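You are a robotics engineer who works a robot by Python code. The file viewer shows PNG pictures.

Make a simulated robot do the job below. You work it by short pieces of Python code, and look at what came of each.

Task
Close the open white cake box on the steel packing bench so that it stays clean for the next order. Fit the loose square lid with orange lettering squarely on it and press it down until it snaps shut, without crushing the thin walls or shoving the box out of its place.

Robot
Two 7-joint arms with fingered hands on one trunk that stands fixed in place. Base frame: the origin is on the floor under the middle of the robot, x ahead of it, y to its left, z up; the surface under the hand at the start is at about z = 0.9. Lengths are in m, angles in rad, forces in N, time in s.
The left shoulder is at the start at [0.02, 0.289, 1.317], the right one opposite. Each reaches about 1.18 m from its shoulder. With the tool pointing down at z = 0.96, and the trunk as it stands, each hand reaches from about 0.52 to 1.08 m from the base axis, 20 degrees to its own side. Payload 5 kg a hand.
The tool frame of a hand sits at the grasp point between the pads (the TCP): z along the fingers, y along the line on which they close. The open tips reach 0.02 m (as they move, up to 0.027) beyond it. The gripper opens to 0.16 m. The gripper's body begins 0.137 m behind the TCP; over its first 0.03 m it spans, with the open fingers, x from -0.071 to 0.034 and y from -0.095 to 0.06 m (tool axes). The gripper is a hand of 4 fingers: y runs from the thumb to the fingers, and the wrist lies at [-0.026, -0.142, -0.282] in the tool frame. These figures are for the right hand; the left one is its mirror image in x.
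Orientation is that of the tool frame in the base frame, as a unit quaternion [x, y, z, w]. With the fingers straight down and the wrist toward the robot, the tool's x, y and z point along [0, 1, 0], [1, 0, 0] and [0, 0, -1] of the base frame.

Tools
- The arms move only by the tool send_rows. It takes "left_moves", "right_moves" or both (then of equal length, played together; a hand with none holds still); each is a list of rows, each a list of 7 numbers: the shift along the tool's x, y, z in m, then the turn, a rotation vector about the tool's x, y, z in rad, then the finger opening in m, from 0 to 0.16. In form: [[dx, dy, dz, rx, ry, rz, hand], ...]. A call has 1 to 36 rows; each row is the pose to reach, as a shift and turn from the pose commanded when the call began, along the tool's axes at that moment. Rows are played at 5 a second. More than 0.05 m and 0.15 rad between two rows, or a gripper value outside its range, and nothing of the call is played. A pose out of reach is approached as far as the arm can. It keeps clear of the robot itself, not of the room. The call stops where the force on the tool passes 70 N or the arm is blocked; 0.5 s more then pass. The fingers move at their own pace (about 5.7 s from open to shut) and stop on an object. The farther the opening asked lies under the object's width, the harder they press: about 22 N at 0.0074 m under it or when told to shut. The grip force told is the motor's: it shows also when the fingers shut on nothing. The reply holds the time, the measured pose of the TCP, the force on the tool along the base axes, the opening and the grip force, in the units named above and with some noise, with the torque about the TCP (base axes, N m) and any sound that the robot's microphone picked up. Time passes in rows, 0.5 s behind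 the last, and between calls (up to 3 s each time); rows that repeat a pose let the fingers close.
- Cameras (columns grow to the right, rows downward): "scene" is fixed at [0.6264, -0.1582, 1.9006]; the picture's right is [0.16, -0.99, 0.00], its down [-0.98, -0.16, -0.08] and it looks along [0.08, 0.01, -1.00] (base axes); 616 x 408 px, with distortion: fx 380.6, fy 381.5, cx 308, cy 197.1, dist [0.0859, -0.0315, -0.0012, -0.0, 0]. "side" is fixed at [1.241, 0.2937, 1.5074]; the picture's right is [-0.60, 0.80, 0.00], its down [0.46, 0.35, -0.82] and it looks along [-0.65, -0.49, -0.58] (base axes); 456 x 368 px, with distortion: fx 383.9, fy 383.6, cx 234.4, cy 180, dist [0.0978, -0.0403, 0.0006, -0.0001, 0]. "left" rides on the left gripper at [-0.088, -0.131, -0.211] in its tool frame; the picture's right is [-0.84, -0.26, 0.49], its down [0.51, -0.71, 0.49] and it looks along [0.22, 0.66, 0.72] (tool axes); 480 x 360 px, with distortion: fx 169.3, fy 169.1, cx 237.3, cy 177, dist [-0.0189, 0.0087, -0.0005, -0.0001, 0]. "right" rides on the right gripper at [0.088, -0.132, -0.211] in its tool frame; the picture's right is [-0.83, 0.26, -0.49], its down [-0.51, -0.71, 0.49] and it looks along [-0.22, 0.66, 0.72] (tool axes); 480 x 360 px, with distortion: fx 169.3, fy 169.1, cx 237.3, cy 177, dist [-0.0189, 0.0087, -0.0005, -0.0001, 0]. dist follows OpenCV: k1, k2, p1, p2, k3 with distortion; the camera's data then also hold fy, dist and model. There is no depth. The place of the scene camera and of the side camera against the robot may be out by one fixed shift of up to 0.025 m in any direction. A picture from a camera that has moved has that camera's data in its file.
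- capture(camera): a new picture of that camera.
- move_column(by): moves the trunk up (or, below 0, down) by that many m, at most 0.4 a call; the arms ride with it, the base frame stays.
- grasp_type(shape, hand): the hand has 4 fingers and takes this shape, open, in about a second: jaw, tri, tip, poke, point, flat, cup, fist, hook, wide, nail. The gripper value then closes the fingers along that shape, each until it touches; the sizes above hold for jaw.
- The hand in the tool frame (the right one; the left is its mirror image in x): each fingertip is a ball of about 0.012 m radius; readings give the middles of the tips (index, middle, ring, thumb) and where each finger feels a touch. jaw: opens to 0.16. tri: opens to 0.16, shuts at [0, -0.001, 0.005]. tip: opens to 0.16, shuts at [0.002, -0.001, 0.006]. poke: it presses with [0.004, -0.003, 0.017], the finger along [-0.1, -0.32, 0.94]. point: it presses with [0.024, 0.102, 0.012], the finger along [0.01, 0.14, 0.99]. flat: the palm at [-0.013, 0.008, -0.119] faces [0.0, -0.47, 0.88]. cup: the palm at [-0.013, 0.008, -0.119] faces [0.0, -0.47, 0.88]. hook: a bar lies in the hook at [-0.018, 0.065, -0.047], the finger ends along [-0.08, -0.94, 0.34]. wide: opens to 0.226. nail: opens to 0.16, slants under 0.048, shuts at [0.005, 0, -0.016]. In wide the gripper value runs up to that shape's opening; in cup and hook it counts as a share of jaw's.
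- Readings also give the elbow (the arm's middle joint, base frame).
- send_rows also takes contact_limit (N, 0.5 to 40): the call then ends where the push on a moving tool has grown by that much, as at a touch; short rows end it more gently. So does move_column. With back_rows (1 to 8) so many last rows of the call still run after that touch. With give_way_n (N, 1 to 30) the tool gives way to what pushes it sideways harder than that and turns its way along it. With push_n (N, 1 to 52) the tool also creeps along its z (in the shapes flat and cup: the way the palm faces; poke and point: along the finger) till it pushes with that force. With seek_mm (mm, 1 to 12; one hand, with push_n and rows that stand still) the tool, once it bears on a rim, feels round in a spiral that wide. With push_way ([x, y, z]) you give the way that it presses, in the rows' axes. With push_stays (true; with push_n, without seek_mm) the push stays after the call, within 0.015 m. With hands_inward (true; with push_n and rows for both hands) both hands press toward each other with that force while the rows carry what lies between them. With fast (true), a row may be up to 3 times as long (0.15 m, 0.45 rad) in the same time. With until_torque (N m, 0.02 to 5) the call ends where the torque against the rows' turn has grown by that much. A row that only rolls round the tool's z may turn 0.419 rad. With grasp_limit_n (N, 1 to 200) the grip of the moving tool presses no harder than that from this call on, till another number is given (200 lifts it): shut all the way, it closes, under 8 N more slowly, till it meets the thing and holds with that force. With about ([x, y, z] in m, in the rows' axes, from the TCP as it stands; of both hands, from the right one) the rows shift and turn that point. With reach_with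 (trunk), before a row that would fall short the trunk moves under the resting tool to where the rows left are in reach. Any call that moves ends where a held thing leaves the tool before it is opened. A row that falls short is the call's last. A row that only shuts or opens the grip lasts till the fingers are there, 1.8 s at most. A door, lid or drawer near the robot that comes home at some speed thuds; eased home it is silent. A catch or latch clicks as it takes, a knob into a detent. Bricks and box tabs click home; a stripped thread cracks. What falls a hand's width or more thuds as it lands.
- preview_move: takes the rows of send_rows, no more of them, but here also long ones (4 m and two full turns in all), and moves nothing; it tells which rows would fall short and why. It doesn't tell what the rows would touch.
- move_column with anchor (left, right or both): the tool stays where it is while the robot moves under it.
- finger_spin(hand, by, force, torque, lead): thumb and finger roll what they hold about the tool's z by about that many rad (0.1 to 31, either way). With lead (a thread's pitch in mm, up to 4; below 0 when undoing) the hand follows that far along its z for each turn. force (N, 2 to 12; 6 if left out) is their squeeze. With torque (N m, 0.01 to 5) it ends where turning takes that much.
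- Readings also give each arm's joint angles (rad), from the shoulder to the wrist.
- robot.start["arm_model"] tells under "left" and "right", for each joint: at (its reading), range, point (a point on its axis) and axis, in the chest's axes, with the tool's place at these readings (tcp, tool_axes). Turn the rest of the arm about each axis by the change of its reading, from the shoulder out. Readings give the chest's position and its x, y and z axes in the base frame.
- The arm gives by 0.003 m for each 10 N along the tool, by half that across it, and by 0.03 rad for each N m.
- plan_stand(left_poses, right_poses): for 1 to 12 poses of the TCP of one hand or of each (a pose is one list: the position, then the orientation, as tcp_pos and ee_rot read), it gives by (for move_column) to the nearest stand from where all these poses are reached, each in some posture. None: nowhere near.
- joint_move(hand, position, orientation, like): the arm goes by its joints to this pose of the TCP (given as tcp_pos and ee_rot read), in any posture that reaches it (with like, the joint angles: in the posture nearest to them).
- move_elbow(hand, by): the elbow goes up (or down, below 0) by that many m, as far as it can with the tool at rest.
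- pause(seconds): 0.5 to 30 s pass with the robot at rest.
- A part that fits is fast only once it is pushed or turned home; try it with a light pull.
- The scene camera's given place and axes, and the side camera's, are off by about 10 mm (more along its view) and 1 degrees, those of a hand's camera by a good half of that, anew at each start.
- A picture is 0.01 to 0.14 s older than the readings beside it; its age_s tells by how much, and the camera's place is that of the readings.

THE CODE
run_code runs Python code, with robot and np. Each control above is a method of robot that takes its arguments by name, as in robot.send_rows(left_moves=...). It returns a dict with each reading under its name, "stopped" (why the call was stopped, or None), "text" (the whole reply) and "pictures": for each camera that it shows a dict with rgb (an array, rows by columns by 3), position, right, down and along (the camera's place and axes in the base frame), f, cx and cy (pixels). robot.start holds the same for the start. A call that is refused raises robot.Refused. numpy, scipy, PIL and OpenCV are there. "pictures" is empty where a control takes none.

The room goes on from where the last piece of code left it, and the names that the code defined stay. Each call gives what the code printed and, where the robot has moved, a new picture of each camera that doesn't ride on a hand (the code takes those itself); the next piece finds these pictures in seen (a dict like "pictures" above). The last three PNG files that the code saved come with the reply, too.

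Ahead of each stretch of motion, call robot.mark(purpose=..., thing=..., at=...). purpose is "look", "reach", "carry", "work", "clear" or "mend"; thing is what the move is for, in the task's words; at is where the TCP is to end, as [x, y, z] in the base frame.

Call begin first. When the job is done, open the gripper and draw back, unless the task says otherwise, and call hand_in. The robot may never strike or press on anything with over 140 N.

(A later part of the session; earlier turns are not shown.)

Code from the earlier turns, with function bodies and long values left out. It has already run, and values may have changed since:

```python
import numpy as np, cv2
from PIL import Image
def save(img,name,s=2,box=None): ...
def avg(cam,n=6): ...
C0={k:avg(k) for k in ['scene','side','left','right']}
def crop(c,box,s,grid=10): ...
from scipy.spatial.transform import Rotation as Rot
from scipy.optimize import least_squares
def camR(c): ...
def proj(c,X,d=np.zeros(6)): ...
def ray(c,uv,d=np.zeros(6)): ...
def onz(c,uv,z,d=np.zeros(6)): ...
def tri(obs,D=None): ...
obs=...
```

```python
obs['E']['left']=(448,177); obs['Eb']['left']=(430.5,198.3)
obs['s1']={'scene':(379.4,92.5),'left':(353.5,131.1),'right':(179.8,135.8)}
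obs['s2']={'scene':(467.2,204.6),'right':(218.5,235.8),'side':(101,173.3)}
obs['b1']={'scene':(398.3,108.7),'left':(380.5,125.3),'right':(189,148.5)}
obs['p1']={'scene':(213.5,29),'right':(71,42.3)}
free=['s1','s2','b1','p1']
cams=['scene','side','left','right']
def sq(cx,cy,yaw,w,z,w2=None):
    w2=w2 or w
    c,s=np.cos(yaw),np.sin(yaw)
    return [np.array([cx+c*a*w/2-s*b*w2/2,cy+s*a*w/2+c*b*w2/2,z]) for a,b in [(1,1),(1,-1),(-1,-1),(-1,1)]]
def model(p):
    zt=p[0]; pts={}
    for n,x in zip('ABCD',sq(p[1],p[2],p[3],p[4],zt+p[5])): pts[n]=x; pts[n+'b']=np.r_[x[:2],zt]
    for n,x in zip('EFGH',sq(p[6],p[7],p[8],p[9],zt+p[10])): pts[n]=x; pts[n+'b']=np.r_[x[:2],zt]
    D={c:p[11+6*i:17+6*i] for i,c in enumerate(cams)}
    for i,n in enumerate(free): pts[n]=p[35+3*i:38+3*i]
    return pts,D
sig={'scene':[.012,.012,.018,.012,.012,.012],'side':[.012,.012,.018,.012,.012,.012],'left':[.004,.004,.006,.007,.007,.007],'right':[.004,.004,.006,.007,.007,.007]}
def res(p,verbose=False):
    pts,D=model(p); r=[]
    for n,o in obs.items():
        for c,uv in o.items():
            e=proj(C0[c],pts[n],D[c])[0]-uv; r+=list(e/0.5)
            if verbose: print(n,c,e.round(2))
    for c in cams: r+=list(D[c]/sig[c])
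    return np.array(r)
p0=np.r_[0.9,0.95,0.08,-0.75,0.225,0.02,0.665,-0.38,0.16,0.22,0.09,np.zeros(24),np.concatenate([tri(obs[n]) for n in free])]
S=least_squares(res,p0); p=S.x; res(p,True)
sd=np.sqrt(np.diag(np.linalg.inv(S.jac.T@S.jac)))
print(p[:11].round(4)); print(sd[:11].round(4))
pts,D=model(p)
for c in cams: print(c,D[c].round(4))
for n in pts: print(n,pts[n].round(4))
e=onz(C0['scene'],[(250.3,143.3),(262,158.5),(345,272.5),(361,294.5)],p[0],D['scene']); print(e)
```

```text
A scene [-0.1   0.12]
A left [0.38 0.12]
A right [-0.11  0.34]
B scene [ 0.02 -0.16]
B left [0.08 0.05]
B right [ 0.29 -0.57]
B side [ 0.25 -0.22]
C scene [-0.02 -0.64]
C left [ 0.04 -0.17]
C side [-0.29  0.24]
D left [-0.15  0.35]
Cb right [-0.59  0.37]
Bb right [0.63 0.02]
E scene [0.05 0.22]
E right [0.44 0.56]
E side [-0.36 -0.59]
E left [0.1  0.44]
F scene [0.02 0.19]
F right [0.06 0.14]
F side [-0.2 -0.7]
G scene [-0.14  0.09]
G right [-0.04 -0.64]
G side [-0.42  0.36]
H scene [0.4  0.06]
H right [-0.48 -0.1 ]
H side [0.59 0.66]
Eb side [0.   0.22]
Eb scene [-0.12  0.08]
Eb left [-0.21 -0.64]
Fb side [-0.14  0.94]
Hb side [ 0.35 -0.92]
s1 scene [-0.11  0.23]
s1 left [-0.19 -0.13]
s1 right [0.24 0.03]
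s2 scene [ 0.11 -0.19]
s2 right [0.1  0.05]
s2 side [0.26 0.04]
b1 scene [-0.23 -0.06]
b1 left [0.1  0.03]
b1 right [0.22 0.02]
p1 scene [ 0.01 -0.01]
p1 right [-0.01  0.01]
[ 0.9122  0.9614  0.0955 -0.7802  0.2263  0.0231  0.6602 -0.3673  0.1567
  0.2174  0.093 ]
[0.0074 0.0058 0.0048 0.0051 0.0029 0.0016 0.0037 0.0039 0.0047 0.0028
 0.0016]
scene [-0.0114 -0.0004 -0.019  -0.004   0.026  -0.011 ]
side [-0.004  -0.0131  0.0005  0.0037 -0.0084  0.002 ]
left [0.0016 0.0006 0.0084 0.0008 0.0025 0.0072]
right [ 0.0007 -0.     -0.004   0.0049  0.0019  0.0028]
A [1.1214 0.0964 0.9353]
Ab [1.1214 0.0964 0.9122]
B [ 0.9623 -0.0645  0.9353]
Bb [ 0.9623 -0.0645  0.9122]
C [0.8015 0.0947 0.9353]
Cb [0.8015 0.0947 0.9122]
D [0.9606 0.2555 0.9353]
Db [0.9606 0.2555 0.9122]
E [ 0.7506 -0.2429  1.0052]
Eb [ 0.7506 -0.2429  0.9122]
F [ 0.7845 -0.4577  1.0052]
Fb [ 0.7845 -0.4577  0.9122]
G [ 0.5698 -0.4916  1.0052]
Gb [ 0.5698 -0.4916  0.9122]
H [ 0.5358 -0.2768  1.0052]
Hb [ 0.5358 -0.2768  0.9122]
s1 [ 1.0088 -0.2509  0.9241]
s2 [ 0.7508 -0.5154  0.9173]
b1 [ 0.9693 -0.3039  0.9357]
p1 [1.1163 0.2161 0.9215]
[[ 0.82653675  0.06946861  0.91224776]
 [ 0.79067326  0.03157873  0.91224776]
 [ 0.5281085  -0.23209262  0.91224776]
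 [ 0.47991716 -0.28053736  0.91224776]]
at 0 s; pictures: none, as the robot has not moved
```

```python
a=crop(C0['scene'],(425,260,545,390),6); b=crop(C0['side'],(125,70,205,150),8); c=crop(C0['right'],(130,280,250,360),6)
im=Image.new('RGB',(a.width+b.width,a.height+c.height)); im.paste(a,(0,0)); im.paste(b,(a.width,0)); im.paste(c,(0,a.height)); im.save('a.png')
for z in (0.95,0.98,1.0): print(z,onz(C0['scene'],[(463,280),(450,284),(439,295),(480,287),(526,356),(486,374)],z,D['scene']).round(3)[:,:2].tolist())
R0=Rot.from_quat([2**-.5,2**-.5,0,0])
def Ryaw(y): return Rot.from_euler('z',y)*R0
def hands_for(c,yaw,z,U=0.1375,V=0.0055):
    Rm=Ryaw(yaw); ex,ey,_=Rm.as_matrix().T; m=np.r_[c[:2],z]+V*ey
    return {'left':(m+U*ex,Rm),'right':(m-U*ex,Rm)}
g=hands_for(p[1:3],p[3]+np.pi/4,0.94); f=hands_for(p[6:8],p[8]-np.pi/4,1.02)
g2=hands_for(p[1:3],p[3]+np.pi/4,1.07)
print(g,f)
pl=lambda h,L:[list(x[h][0])+list(x[h][1].as_quat()) for x in L]
print(robot.plan_stand(left_poses=pl('left',[g,g2,f]),right_poses=pl('right',[g,g2,f])))
cmd={h:(np.array(robot.start[h+'_tcp_pos']),Rot.from_quat(robot.start[h+'_ee_rot'])) for h in ('left','right')}
def row(base,pose,w):
    return list(map(float,np.r_[base[1].inv().apply(pose[0]-base[0]),(base[1].inv()*pose[1]).as_rotvec(),w]))
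f2=hands_for(p[6:8],p[8]-np.pi/4,1.07)
print(robot.preview_move(**{h+'_moves':[row(cmd[h],x[h],0.066) for x in (g2,g,g2,f2,f)] for h in cmd}))
```

```text
0.95 [[0.561, -0.514], [0.547, -0.485], [0.516, -0.462], [0.552, -0.556], [0.412, -0.675], [0.354, -0.589]]
0.98 [[0.563, -0.503], [0.549, -0.475], [0.519, -0.453], [0.554, -0.543], [0.418, -0.658], [0.363, -0.576]]
1.0 [[0.564, -0.496], [0.55, -0.468], [0.522, -0.446], [0.555, -0.535], [0.422, -0.648], [0.368, -0.566]]
{'left': (array([0.96622864, 0.23306674, 0.94      ]), Rotation.from_matrix(array([[-0.00520215,  0.99998647,  0.        ],
                            [ 0.99998647,  0.00520215,  0.        ],
                            [ 0.        ,  0.        , -1.        ]]))), 'right': (array([ 0.96765923, -0.04192954,  0.94      ]), Rotation.from_matrix(array([[-0.00520215,  0.99998647,  0.        ],
                            [ 0.99998647,  0.00520215,  0.        ],
                            [ 0.        ,  0.        , -1.        ]])))} {'left': (array([ 0.74547874, -0.25928124,  1.02      ]), Rotation.from_matrix(array([[ 0.58813084,  0.8087658 ,  0.        ],
                            [ 0.8087658 , -0.58813084,  0.        ],
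                            [ 0.        ,  0.        , -1.        ]]))), 'right': (array([ 0.58374276, -0.48169183,  1.02      ]), Rotation.from_matrix(array([[ 0.58813084,  0.8087658 ,  0.        ],
                            [ 0.8087658 , -0.58813084,  0.        ],
                            [ 0.        ,  0.        , -1.        ]])))}
{'stopped': None, 'text': 'by: None', 'by': None, 'pictures': {}}
{'stopped': None, 'text': 'every row is in reach\nleft fingertips at the last pose, as now bent (base frame): [[0.812, -0.321, 1.018], [0.83, -0.298, 1.016], [0.848, -0.275, 1.022], [0.669, -0.204, 1.019]]\nright fingertips at the last pose, as now bent (base frame): [[0.662, -0.526, 1.017], [0.645, -0.551, 1.016], [0.629, -0.575, 1.022], [0.506, -0.427, 1.018]]', 'every row is in reach': '', 'left fingertips at the last pose, as now bent (base frame)': [[0.812, -0.321, 1.018], [0.83, -0.298, 1.016], [0.848, -0.275, 1.022], [0.669, -0.204, 1.019]], 'right fingertips at the last pose, as now bent (base frame)': [[0.662, -0.526, 1.017], [0.645, -0.551, 1.016], [0.629, -0.575, 1.022], [0.506, -0.427, 1.018]], 'pictures': {}}
at 0 s; pictures: scene, side, a.png
```

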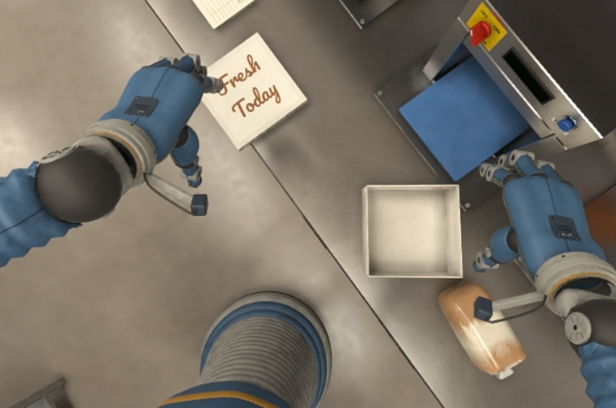

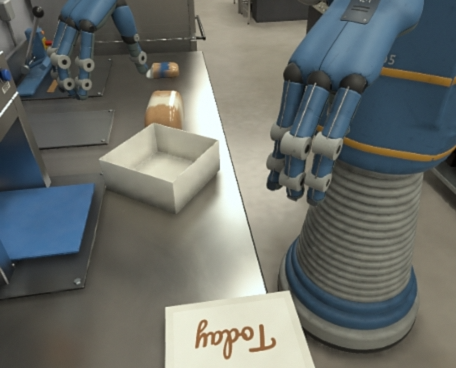

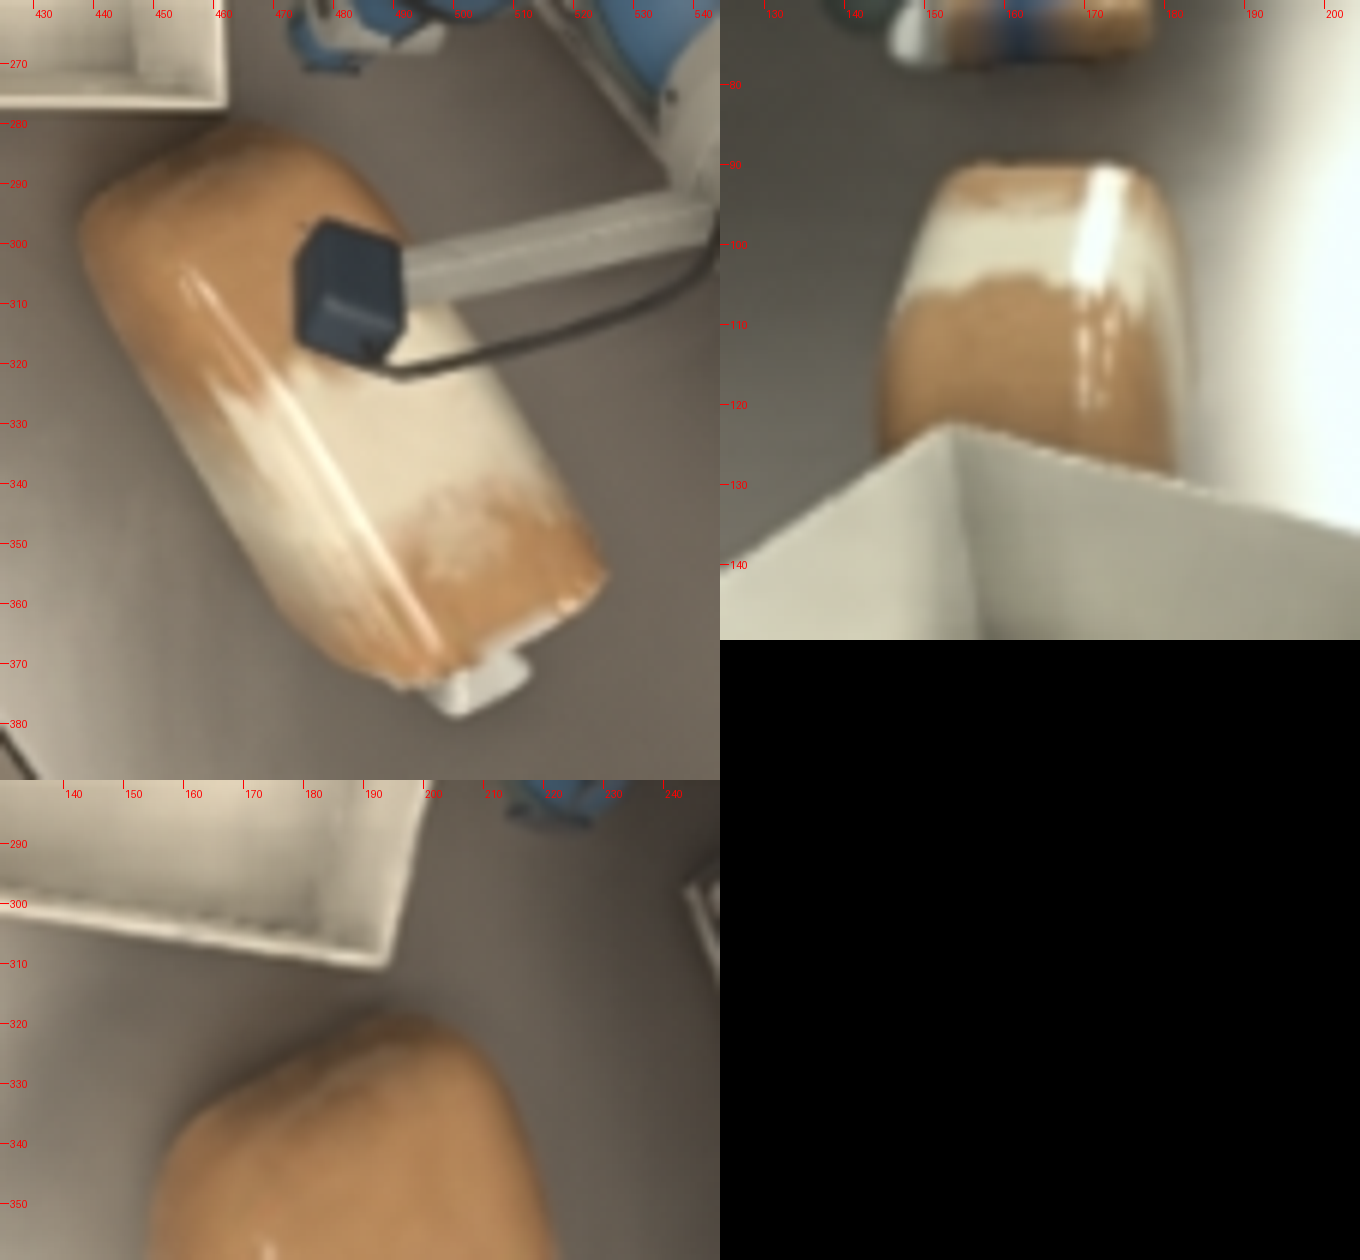

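```python
from scipy.spatial.transform import Slerp
H=('left','right')
W={'left':0.16,'right':0.16}
def ease(n): 
    t=np.arange(1,n+1)/n; return t*t*(3-2*t)
def lerp(a,b,s):
    return (a[0]+(b[0]-a[0])*s, a[1]*Rot.from_rotvec((a[1].inv()*b[1]).as_rotvec()*s))
def go(tg,n,w=None,**kw):
    global last
    mv={}
    for h in tg:
        w1=W[h] if w is None else (w[h] if isinstance(w,dict) else w)
        mv[h+'_moves']=[row(cmd[h],lerp(cmd[h],tg[h],s),W[h]+(w1-W[h])*min(1,(i+1)/max(1,n-2))) for i,s in enumerate(ease(n))]
    r=robot.send_rows(**mv,**kw)
    for h in tg:
        W[h]=mv[h+'_moves'][-1][6]
        cmd[h]=tg[h] if not r['stopped'] else meas(r,h)
    last=r; print(r['text']); return r
def meas(r,h): return (np.array(r[h+'_tcp_pos']),Rot.from_quat(r[h+'_ee_rot']))
hv=hands_for(p[1:3],p[3]+np.pi/4,1.0,U=0.150)
robot.mark(purpose='reach',thing='square lid with orange lettering',at=[float(x) for x in hv['right'][0]])
r1=go(hv,20,0.066)
C1={k:avg(k) for k in cams}
save(C1['left']['rgb'],'l.png',2.5); save(C1['right']['rgb'],'r.png',2.5)
```

```text
time: 4.6
left_tcp_pos: [0.966, 0.2473, 1.0011]
left_ee_rot: [0.704, 0.71, -0.003, 0.0]
left_force: [-0.2, -0.3, 0.5]
left_ft_torque: [0.0, 0.01, 0.01]
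left_grip_width: 0.0667
left_grip_force: 0.1
left_shape: jaw
left_fingertips: [[-0.0113, 0.0447, 0.006], [0.0198, 0.0453, 0.0051], [0.0483, 0.0463, 0.0003], [0.0003, -0.0474, 0.0056]]
left_joint angles: [1.848, 0.333, 0.833, 0.974, 1.754, 0.668, -2.44]
left_elbow: [0.4421, 0.4123, 1.4102]
right_tcp_pos: [0.9673, -0.0537, 0.9997]
right_ee_rot: [0.705, 0.709, -0.002, -0.001]
right_force: [0.6, 0.6, -0.1]
right_ft_torque: [0.0, -0.01, 0.03]
right_grip_width: 0.0655
right_grip_force: 0.0
right_shape: jaw
right_fingertips: [[0.0103, 0.0459, 0.007], [-0.0195, 0.045, 0.0066], [-0.0485, 0.0465, 0.0001], [-0.0008, -0.0475, 0.0053]]
right_joint angles: [1.936, -0.3, -0.061, 0.803, -0.045, -0.494, 0.34]
right_elbow: [0.4323, -0.1575, 1.4367]
left joints allow a turn about the tool's z of: [0.175, -0.873]
right joints allow a turn about the tool's z of: [0.524, -0.698]
trunk travel left (down, up): [-0.319, 0.371]
chest position: [0.0139, 0.0013, 1.3168]
chest axes: [[0.9999, 0.0, -0.0107], [-0.0001, 1.0, -0.0017], [0.0107, 0.0017, 0.9999]]
at 5 s; pictures: scene, side, l.png, r.png
```

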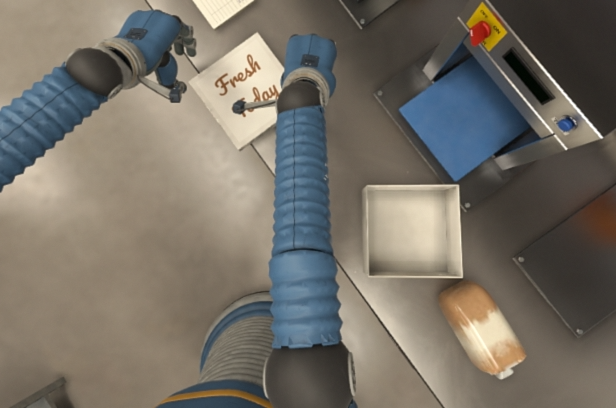

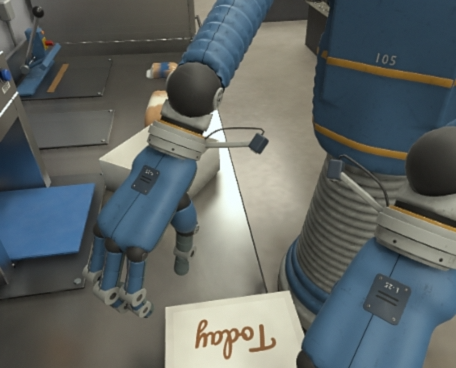

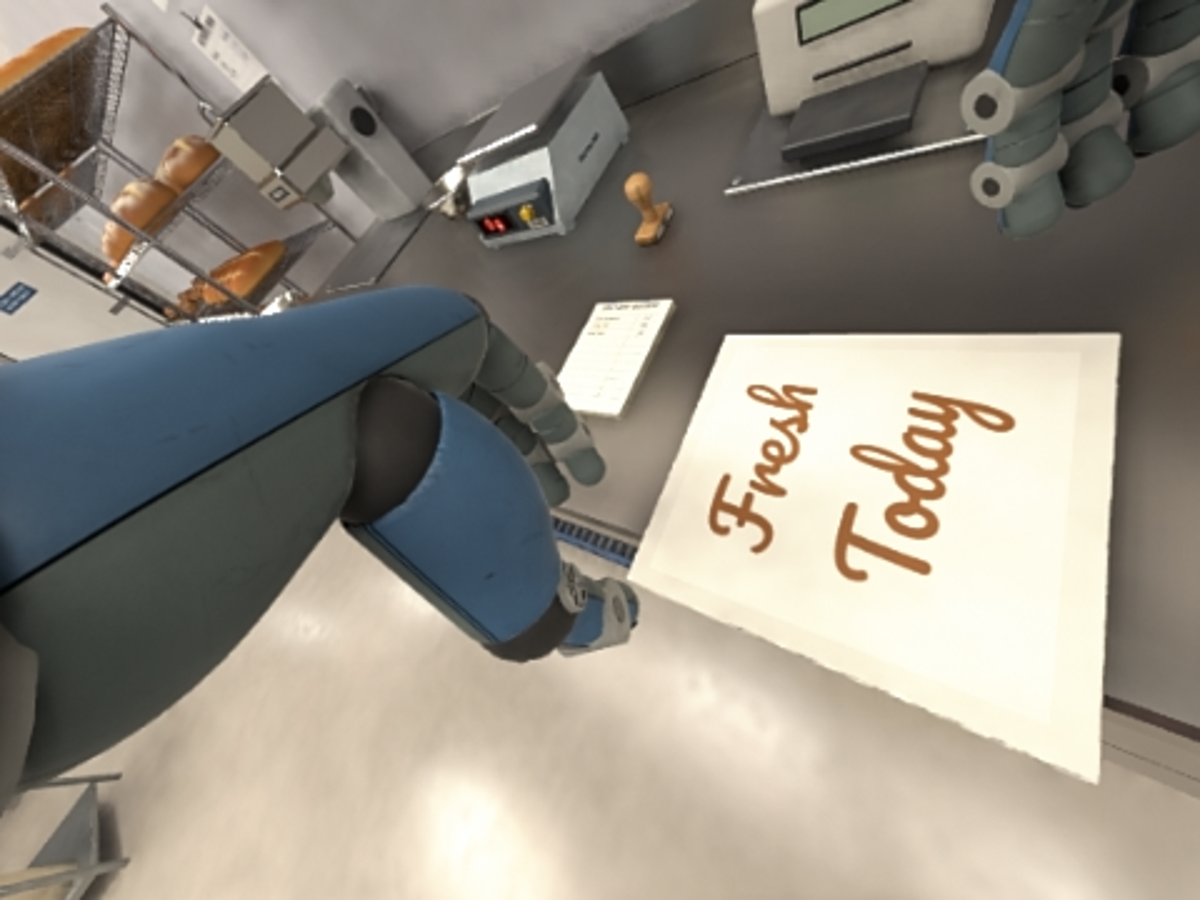

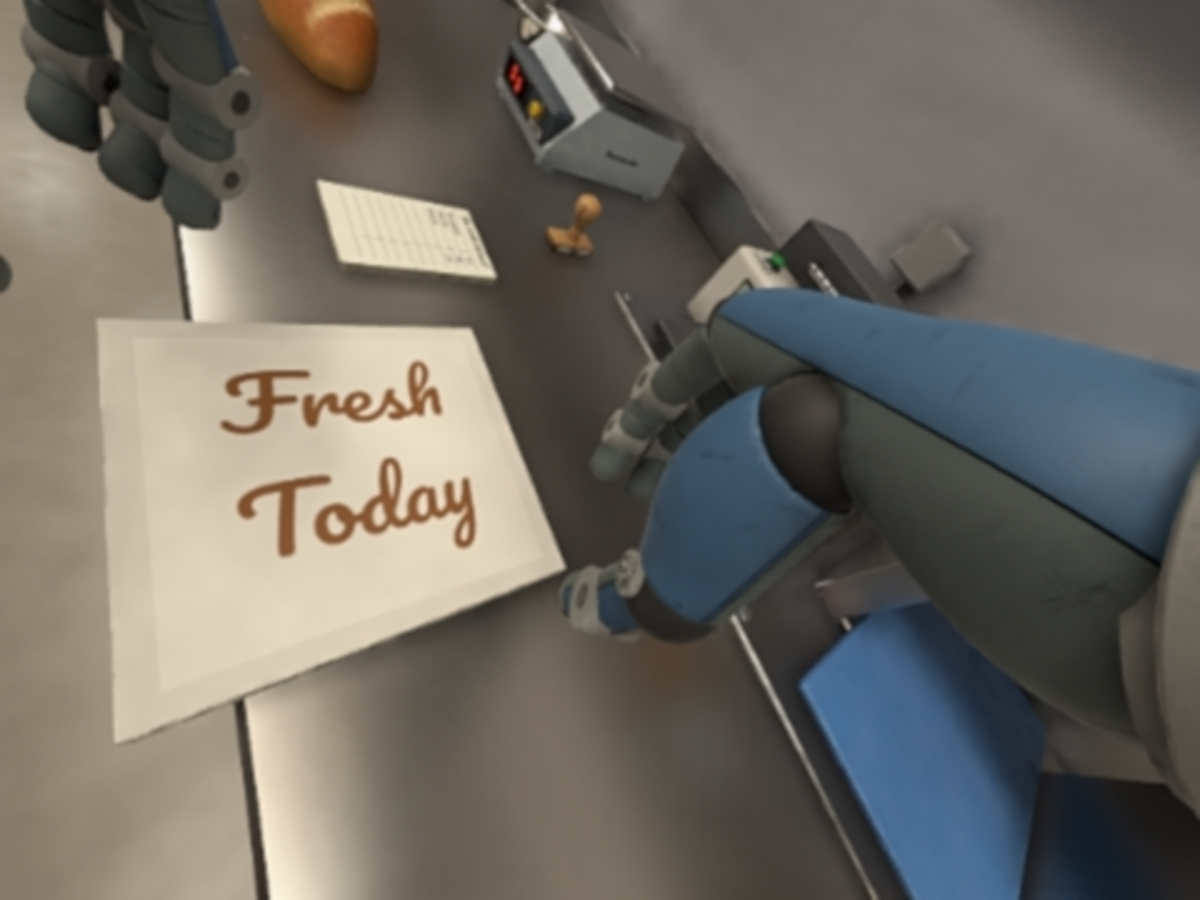

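```python
from scipy.ndimage import map_coordinates, gaussian_filter1d
from PIL import ImageDraw
def gray(c): return c['rgb'].mean(2)
def find_edge(c,uva,uvb,curve=None,rng=3,pol=0,step=2.0,t0=0.06,t1=0.94,minmag=4):
    # curve: polyline of pixels
    G=gray(c); out=[]
    if curve is None: curve=np.linspace(uva,uvb,50)
    Ls=np.r_[0,np.cumsum(np.linalg.norm(np.diff(curve,axis=0),axis=1))]
    for s in np.arange(Ls[-1]*t0,Ls[-1]*t1,step):
        f=lambda s:np.array([np.interp(s,Ls,curve[:,0]),np.interp(s,Ls,curve[:,1])])
        q=f(s); t=f(s+1)-f(s-1); t/=np.linalg.norm(t); n=np.array([t[1],-t[0]])
        if not(4<q[0]<G.shape[1]-5 and 4<q[1]<G.shape[0]-5): continue
        o=np.arange(-rng-1.5,rng+1.51,0.1)
        pr=np.mean([map_coordinates(G,[q[1]+o*n[1]+k*t[1],q[0]+o*n[0]+k*t[0]],order=1,mode='nearest') for k in(-1,0,1)],0)
        g=gaussian_filter1d(pr,6,order=1,mode='nearest')*10
        g=np.abs(g) if pol==0 else g*pol
        g2=np.where(np.abs(o)<=rng,g,-1e9); i=np.argmax(g2)
        if g[i]<minmag or abs(o[i])>rng-0.15: continue
        out.append(q+o[i]*n)
    return np.array(out).reshape(-1,2)
def edge_res(c,d,Pa,Pb,uv):
    # signed px distance of the points from the 3d line's picture
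    o,v=ray(c,uv,d); e=(Pb-Pa); L=np.linalg.norm(e); e=e/L; w=Pa-o
    b=v@e; s=(b*(v@w)-w@e)/(1-b*b)
    X=Pa+s[:,None]*e; q=proj(c,X,d); t=proj(c,X+1e-4*e,d)-q; t/=np.linalg.norm(t,axis=1)[:,None]
    return (uv[:,0]-q[:,0])*t[:,1]-(uv[:,1]-q[:,1])*t[:,0]
px=lambda x,y:((x+.5)/2.5-.5,(y+.5)/2.5-.5)
V={('0',k):C0[k] for k in cams}; V.update({('1',k):C1[k] for k in cams})
PO=[(n,('0',c),uv) for n,o in obs.items() for c,uv in o.items()]
PO+=[('A',('1','left'),px(725,334)),('B',('1','left'),px(1121,333)),('C',('1','left'),px(1099,784)),('D',('1','left'),px(627,578)),
('A',('1','right'),px(471,327)),('B',('1','right'),px(566,568)),('C',('1','right'),px(114,743)),('D',('1','right'),px(96,318)),('b1',('1','right'),px(799,683)),('p1',('1','right'),px(339,263)),('p1',('1','left'),px(619,415))]
EO=[]
def res2(p,verbose=False):
    pts,D=model(p); r=[]
    ex={k:p[47+6*i:53+6*i] for i,k in enumerate(HV)}
    dd=lambda v:D[v[1]]+ex.get(v,0)
    for n,v,uv in PO:
        e=proj(V[v],pts[n],dd(v))[0]-uv; r+=list(e/0.7)
        if verbose and np.abs(e).max()>0.8: print(n,v,e.round(2))
    for a,b,v,uv in EO:
        e=edge_res(V[v],dd(v),pts[a],pts[b],uv); r+=list(e/(0.15*np.sqrt(max(len(e),4)/2)))
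        if verbose: print(a,b,v,len(e),e.mean().round(2),e.std().round(2))
    for c in cams: r+=list(D[c]/sig[c])
    for k in HV: r+=list(ex[k]/[.0005,.0005,.0005,.001,.001,.001])
    return np.array(r)
HV=[(s,h) for s in '01' for h in H]
p=np.r_[p[:47],np.zeros(24)]
S=least_squares(res2,p); p=S.x; pts,D=model(p); print(p[:11].round(4))
def clean(c,d,Pa,Pb,uv,tol=0.5):
    if len(uv)<4: return uv[:0]
    e=edge_res(c,d,Pa,Pb,uv); s=np.linalg.norm(uv-uv[0],axis=1); best=None
    rs=np.random.RandomState(0)
    for _ in range(150):
        i,j=rs.choice(len(e),2,replace=False)
        if abs(s[i]-s[j])<3: continue
        k=(e[j]-e[i])/(s[j]-s[i])
        if abs(k)>0.06: continue
        m=np.abs(e-e[i]-k*(s-s[i]))<tol
        if best is None or m.sum()>best.sum(): best=m
    return uv[best] if best is not None else uv[:0]
def get_edge(c,d,Pa,Pb,**kw):
    uv=find_edge(c,None,None,proj(c,np.linspace(Pa,Pb,40),d),**kw); return clean(c,d,Pa,Pb,uv)
todo={('0','scene'):'A-B B-C C-D D-A E-F F-G G-H',('0','side'):'A-B B-C C-D F-G G-H E-F Fb-Eb Eb-Hb',('0','left'):'A-B B-C C-D D-A E-F Eb-Hb',('0','right'):'A-B B-C D-A E-F F-G G-H H-E',
('1','left'):'A-B B-C C-D D-A',('1','right'):'A-B B-C C-D D-A',('1','scene'):'C-D D-A'}
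EO=[]
for v,s in todo.items():
    for e in s.split():
        a,b=e.split('-'); uv=get_edge(V[v],D[v[1]],pts[a],pts[b],rng=2,pol=-1)
        if len(uv)>=5: EO.append((a,b,v,uv))
S=least_squares(res2,p,loss='soft_l1'); p=S.x; pts,D=model(p); res2(p,True)
sd=np.sqrt(np.diag(np.linalg.inv(S.jac.T@S.jac)))
print(p[:11].round(4)); print(sd[:11].round(4))
for c in cams: print(c,D[c].round(4))
def tips(r,h):
    P_,R_=meas(r,h); return P_+R_.apply(np.array(r[h+'_fingertips']))
def overlay(c,d,box,s,lines=[],balls=[],dots=[]):
    im=crop(c,box,s,grid=20); dr=ImageDraw.Draw(im); T=lambda q:(np.array(q)+.5-box[:2])*s
    for a,b,col in lines: dr.line([tuple(x) for x in T(proj(c,np.linspace(a,b,20),d))],fill=col)
    for X in balls:
        v=X-c['position']; v/=np.linalg.norm(v); e1=np.cross(v,[0.1,0.2,1]); e1/=np.linalg.norm(e1); e2=np.cross(v,e1)
        an=np.linspace(0,2*np.pi,30); dr.line([tuple(x) for x in T(proj(c,X+0.012*(np.outer(np.cos(an),e1)+np.outer(np.sin(an),e2)),d))],fill=(255,255,0))
    for q in dots:
        x,y=T(q); dr.ellipse([x-1.5,y-1.5,x+1.5,y+1.5],fill=(255,0,255))
    return im
B=np.r_[tips(r1,'left'),tips(r1,'right')]
overlay(C1['left'],D['left'],(200,0,480,320),4,balls=B).save('l.png')
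overlay(C1['right'],D['right'],(0,0,280,320),4,balls=B).save('r.png')
overlay(C1['side'],D['side'],(60,120,360,368),4,balls=np.r_[B,[C1['left']['position']],[C1['right']['position']]]).save('s.png')
```

```text
[ 0.9046  0.9643  0.0976 -0.7831  0.2283  0.0231  0.6596 -0.37    0.1564
  0.2192  0.0945]
A ('0', 'left') [1.28 0.17]
B ('0', 'left') [0.84 0.31]
C ('0', 'left') [ 0.91 -0.24]
D ('0', 'left') [1.04 0.24]
Cb ('0', 'right') [-1.12  0.69]
H ('0', 'right') [-2.58  0.7 ]
Eb ('0', 'side') [0.5  1.31]
Eb ('0', 'left') [-1.29 -0.3 ]
Fb ('0', 'side') [0.48 2.57]
Hb ('0', 'side') [ 1.01 -0.73]
A B ('0', 'scene') 37 -0.08 0.04
B C ('0', 'scene') 38 -0.06 0.1
C D ('0', 'scene') 29 -0.0 0.12
D A ('0', 'scene') 32 -0.04 0.18
E F ('0', 'scene') 41 -0.06 0.04
F G ('0', 'scene') 42 0.02 0.11
G H ('0', 'scene') 42 0.0 0.06
A B ('0', 'side') 24 0.0 0.11
B C ('0', 'side') 36 0.02 0.12
C D ('0', 'side') 34 0.02 0.07
F G ('0', 'side') 29 -0.05 0.06
G H ('0', 'side') 16 0.13 0.14
E F ('0', 'side') 35 0.08 0.11
Fb Eb ('0', 'side') 23 -0.05 0.27
A B ('0', 'left') 26 0.06 0.11
B C ('0', 'left') 32 -0.01 0.11
C D ('0', 'left') 28 0.06 0.14
D A ('0', 'left') 26 -0.02 0.08
E F ('0', 'left') 12 0.0 0.04
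A B ('0', 'right') 22 -0.0 0.08
B C ('0', 'right') 54 0.13 0.15
D A ('0', 'right') 41 0.06 0.11
E F ('0', 'right') 42 -0.02 0.1
F G ('0', 'right') 47 0.03 0.1
G H ('0', 'right') 41 0.0 0.11
H E ('0', 'right') 20 0.08 0.06
A B ('1', 'left') 70 -0.04 0.07
B C ('1', 'left') 80 -0.0 0.18
C D ('1', 'left') 75 0.0 0.28
D A ('1', 'left') 47 -0.01 0.1
A B ('1', 'right') 46 -0.03 0.06
B C ('1', 'right') 85 0.07 0.17
C D ('1', 'right') 72 -0.01 0.25
D A ('1', 'right') 55 0.06 0.11
C D ('1', 'scene') 38 -0.09 0.23
D A ('1', 'scene') 38 0.01 0.12
[ 0.9013  0.9645  0.097  -0.7852  0.2287  0.0248  0.6593 -0.3694  0.1538
  0.2204  0.0978]
[0.0042 0.0041 0.003  0.0022 0.0005 0.0008 0.0041 0.0031 0.0023 0.0005
 0.0006]
scene [-0.0129 -0.0036 -0.0223 -0.0006  0.0244 -0.014 ]
side [ 0.0043 -0.0097 -0.0022  0.0078  0.     -0.0107]
left [-0.0005 -0.001   0.0074  0.0055  0.0027  0.0022]
right [ 0.0005  0.0028 -0.0007  0.0086  0.001   0.003 ]
at 5 s; pictures: l.png, r.png, s.png
```

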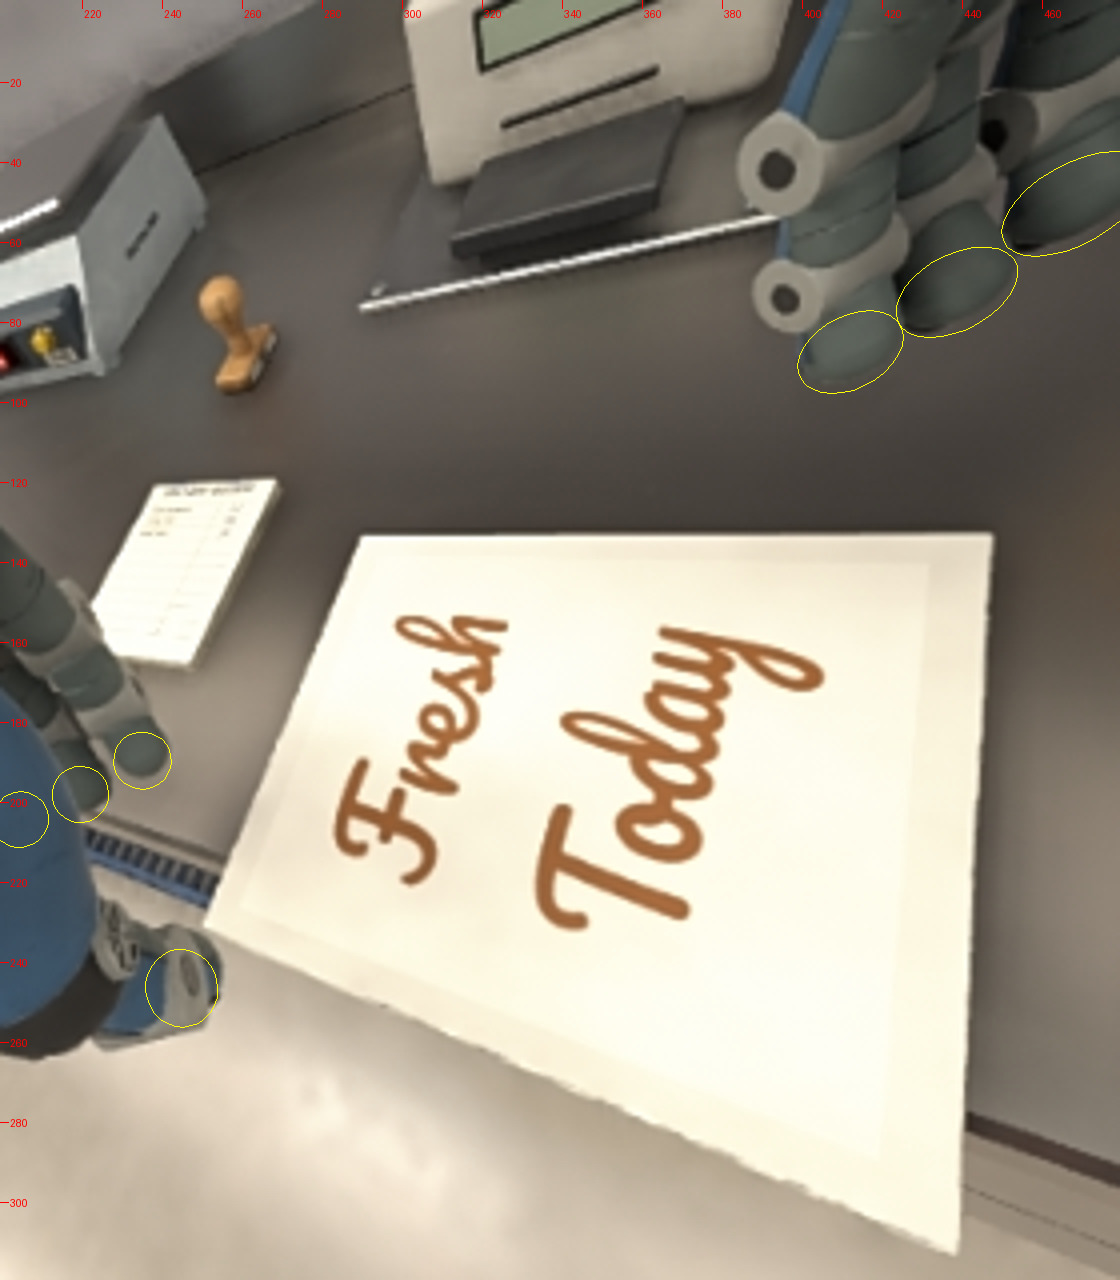

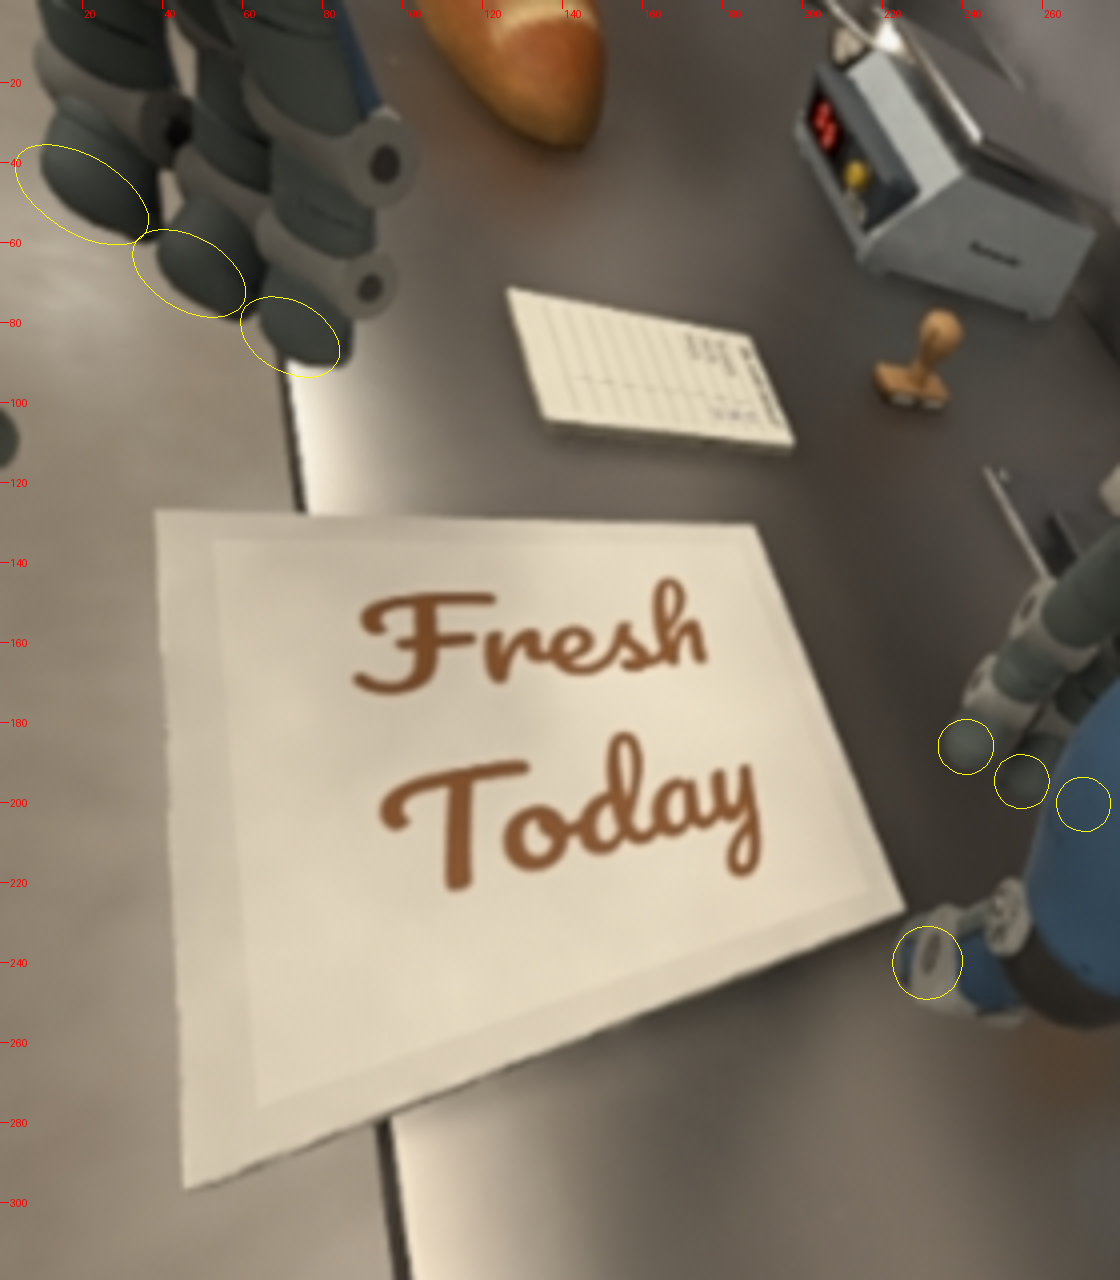

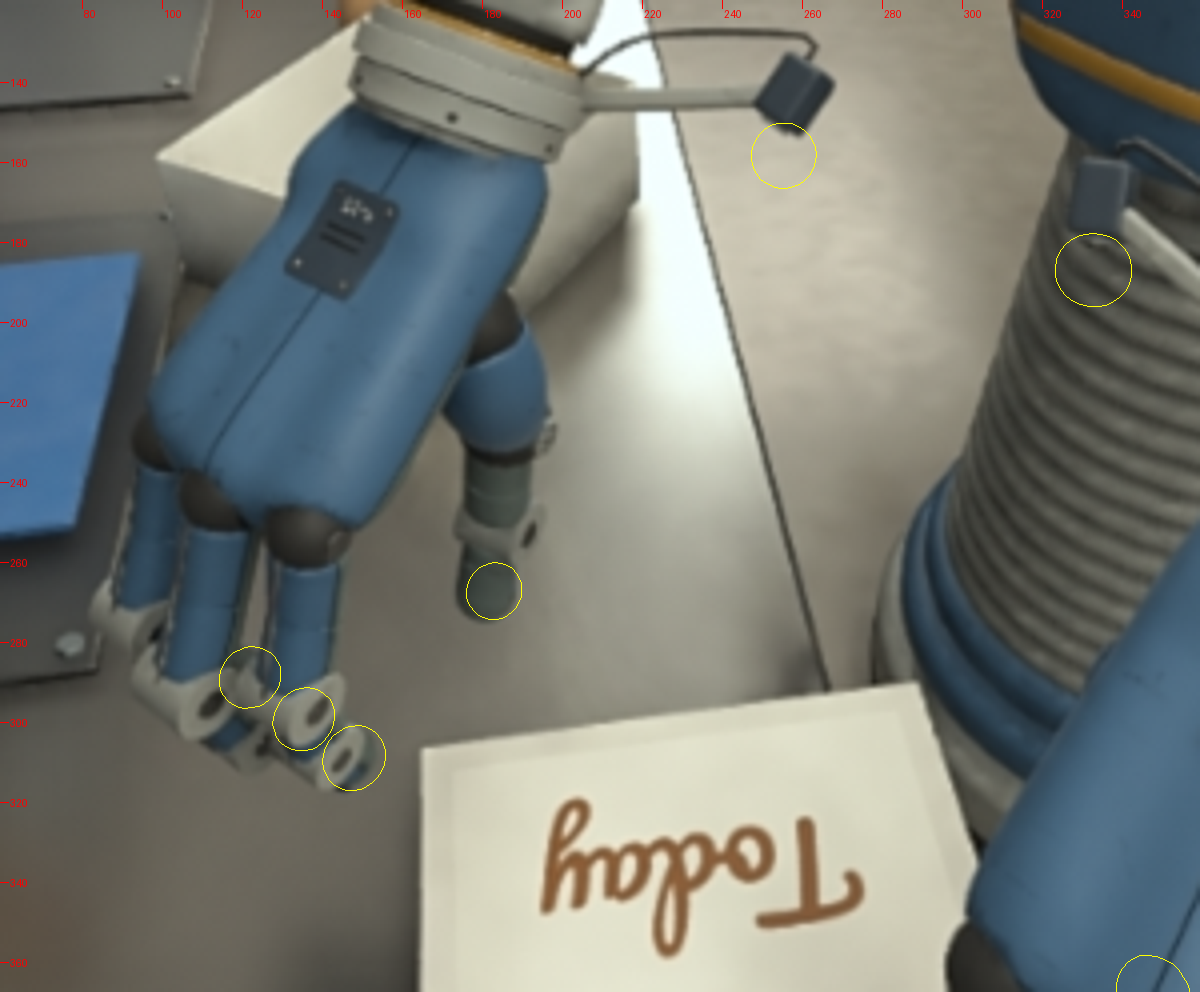

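```python
TL,TR=tips(r1,'left'),tips(r1,'right')
FO=[(TL[0],('1','left'),(235.0,188.8)),(TR[0],('1','left'),(412.3,86.8)),(TR[1],('1','left'),(438.8,72)),
(TR[0],('1','right'),(241,185.3)),(TL[0],('1','right'),(74,83)),(TL[1],('1','right'),(49.5,67.5)),(TR[3],('1','side'),(181.5,267.5))]
def res3(p,verbose=False):
    pts,D=model(p); r=list(res2(p))
    for X,v,uv in FO:
        e=proj(V[v],X,D[v[1]])[0]-uv; r+=list(e/1.0)
        if verbose: print(v,e.round(2))
    return np.array(r)
S=least_squares(res3,p,loss='soft_l1'); p=S.x; pts,D=model(p); res3(p,True)
sd=np.sqrt(np.diag(np.linalg.inv(S.jac.T@S.jac)))
print(p[:11].round(4)); print(sd[:11].round(4))
for c in cams: print(c,D[c].round(4))
crop(C1['right'],(30,215,240,310),6).save('a.png')
g=hands_for(p[1:3],p[3]+np.pi/4,0.922,U=0.137); g2=hands_for(p[1:3],p[3]+np.pi/4,1.05,U=0.137)
f2=hands_for(p[6:8],p[8]-np.pi/4,1.05,U=0.137); f=hands_for(p[6:8],p[8]-np.pi/4,0.997,U=0.137)
path=[g,g2]+[hands_for(p[1:3]+(p[6:8]-p[1:3])*s,(p[3]+np.pi/4)*(1-s)+s*(p[8]-np.pi/4),1.05,U=0.137) for s in np.linspace(.1,1,10)]+[f]
print(robot.preview_move(**{h+'_moves':[row(cmd[h],x[h],0.066) for x in path] for h in cmd})['text'])
```

```text
('1', 'left') [ 0.24 -0.09]
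('1', 'left') [-0.39 -0.17]
('1', 'left') [-0.49 -0.3 ]
('1', 'right') [0.81 0.39]
('1', 'right') [-0.05  0.5 ]
('1', 'right') [-0.4  0.2]
('1', 'side') [ 0.66 -0.31]
[ 0.9006  0.9632  0.0979 -0.7847  0.2287  0.0248  0.6581 -0.3686  0.1542
  0.2204  0.0978]
[0.0012 0.0008 0.0007 0.0021 0.0005 0.0008 0.001  0.001  0.0022 0.0005
 0.0006]
scene [-0.014  -0.0025 -0.0217 -0.0005  0.0243 -0.0136]
side [ 0.006  -0.0094 -0.0013  0.0078  0.0005 -0.0105]
left [-0.0007  0.0004  0.0075  0.0062  0.0025  0.0024]
right [-0.0009  0.0038 -0.0012  0.0082  0.001   0.0035]
every row is in reach
left fingertips at the last pose, as now bent (base frame): [[0.773, -0.296, 0.993], [0.79, -0.272, 0.993], [0.809, -0.249, 0.999], [0.705, -0.233, 0.994]]
right fingertips at the last pose, as now bent (base frame): [[0.622, -0.501, 0.991], [0.605, -0.524, 0.992], [0.588, -0.548, 0.998], [0.542, -0.455, 0.993]]
at 5 s; pictures: scene, side, a.png
```

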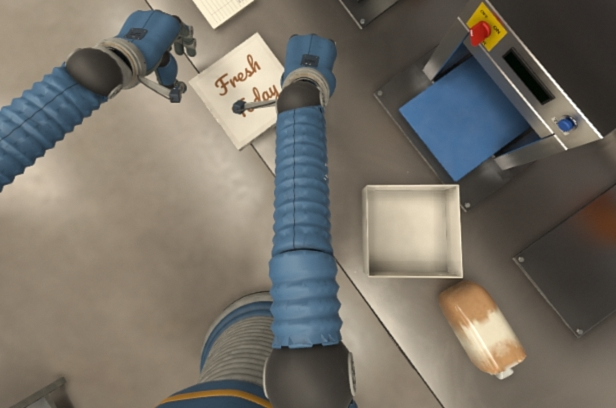

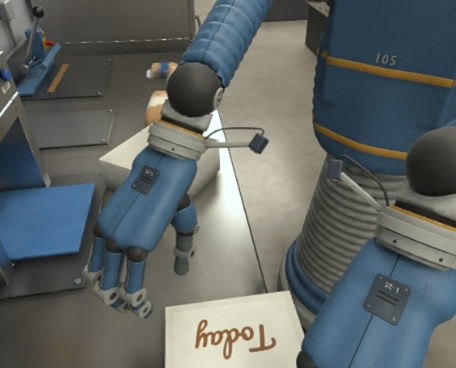

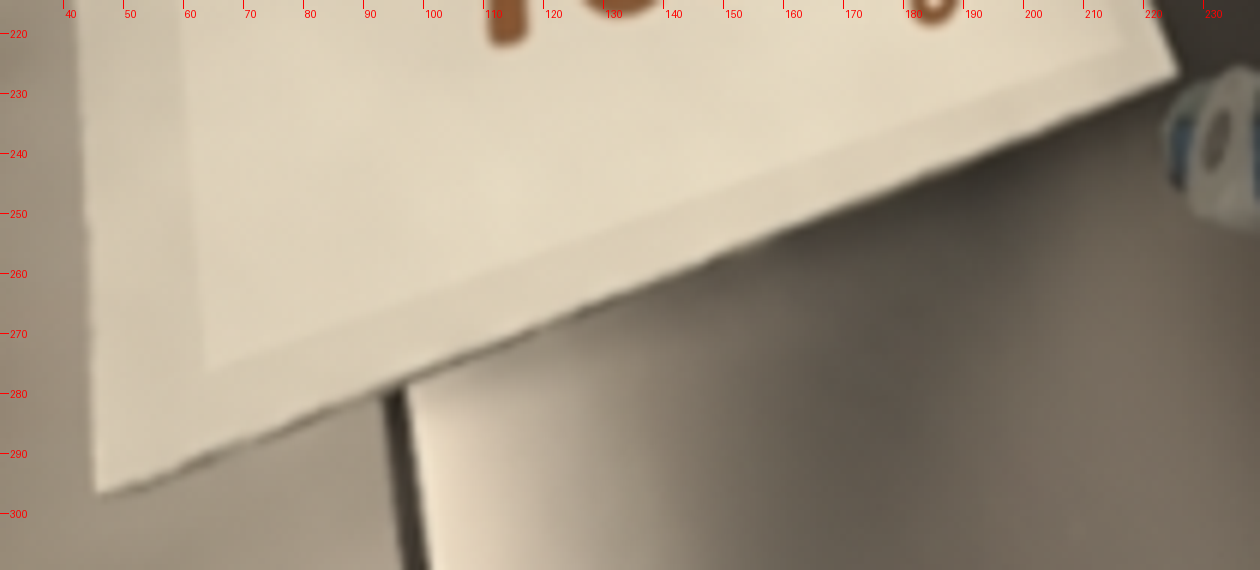

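```python
for h in H: print(h,(meas(r1,h)[0]-cmd[h][0]).round(4),(cmd[h][1].inv()*meas(r1,h)[1]).as_rotvec().round(4)); cmd[h]=meas(r1,h)
lidc=p[1:3].copy(); lidyaw=p[3]; 
g=hands_for(lidc,lidyaw+np.pi/4,0.922,U=0.142,V=0.0068)
robot.mark(purpose='reach',thing='square lid with orange lettering',at=[float(x) for x in g['right'][0]])
r2=go(g,10,contact_limit=6)
for h in H: print(h,g[h][0].round(4),tips(r2,h).round(4))
C2={k:avg(k,4) for k in cams}
def lidlines(P4,h=0,col=(255,0,0)):
    return [(P4[i]-[0,0,h],P4[(i+1)%4]-[0,0,h],col) for i in range(4)]
B=np.r_[tips(r2,'left'),tips(r2,'right')]; LL=lidlines([pts[n] for n in 'ABCD'])
overlay(C2['left'],D['left'],(180,0,480,360),3,balls=B,lines=LL).save('l.png')
overlay(C2['right'],D['right'],(0,0,300,360),3,balls=B,lines=LL).save('r.png')
```

```text
left [-0.0002  0.0017  0.0011] [ 0.0043 -0.0042 -0.0033]
right [-0.0004  0.0007 -0.0003] [ 0.0042 -0.0014 -0.0005]
time: 8.4
left_tcp_pos: [0.9716, 0.24, 0.9215]
left_ee_rot: [0.708, 0.707, -0.002, 0.002]
left_force: [1.4, 0.6, 0.2]
left_ft_torque: [0.01, -0.03, 0.02]
left_grip_width: 0.0664
left_grip_force: 0.2
left_shape: jaw
left_fingertips: [[-0.0113, 0.0447, 0.006], [0.0186, 0.0454, 0.0054], [0.0483, 0.0463, 0.0003], [0.0003, -0.0474, 0.0056]]
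left_joint angles: [1.744, 0.286, 0.785, 0.909, 1.74, 0.571, -2.412]
left_elbow: [0.4544, 0.3909, 1.366]
right_tcp_pos: [0.9714, -0.044, 0.9221]
right_ee_rot: [0.708, 0.707, 0.001, 0.001]
right_force: [-0.3, -0.3, -0.4]
right_ft_torque: [0.0, 0.02, 0.0]
right_grip_width: 0.0655
right_grip_force: 0.0
right_shape: jaw
right_fingertips: [[0.0103, 0.0459, 0.007], [-0.0195, 0.045, 0.0066], [-0.0485, 0.0465, 0.0001], [-0.0008, -0.0475, 0.0053]]
right_joint angles: [1.798, -0.325, -0.119, 0.723, -0.061, -0.44, 0.4]
right_elbow: [0.4408, -0.1498, 1.3802]
left joints allow a turn about the tool's z of: [0.175, -0.873]
right joints allow a turn about the tool's z of: [0.349, -0.524]
trunk travel left (down, up): [-0.319, 0.371]
chest position: [0.0142, 0.0013, 1.3165]
chest axes: [[0.9999, 0.0, -0.0109], [0.0, 1.0, -0.0017], [0.0109, 0.0017, 0.9999]]
left [0.9699 0.2399 0.922 ] [[1.0163 0.2286 0.9156]
 [1.017  0.2585 0.916 ]
 [1.018  0.2882 0.9209]
 [0.9242 0.2403 0.9159]]
right [ 0.9701 -0.0441  0.922 ] [[ 1.0173 -0.0338  0.9152]
 [ 1.0164 -0.0636  0.9156]
 [ 1.0178 -0.0926  0.9221]
 [ 0.9239 -0.0447  0.9167]]
at 8 s; pictures: scene, side, l.png, r.png
```

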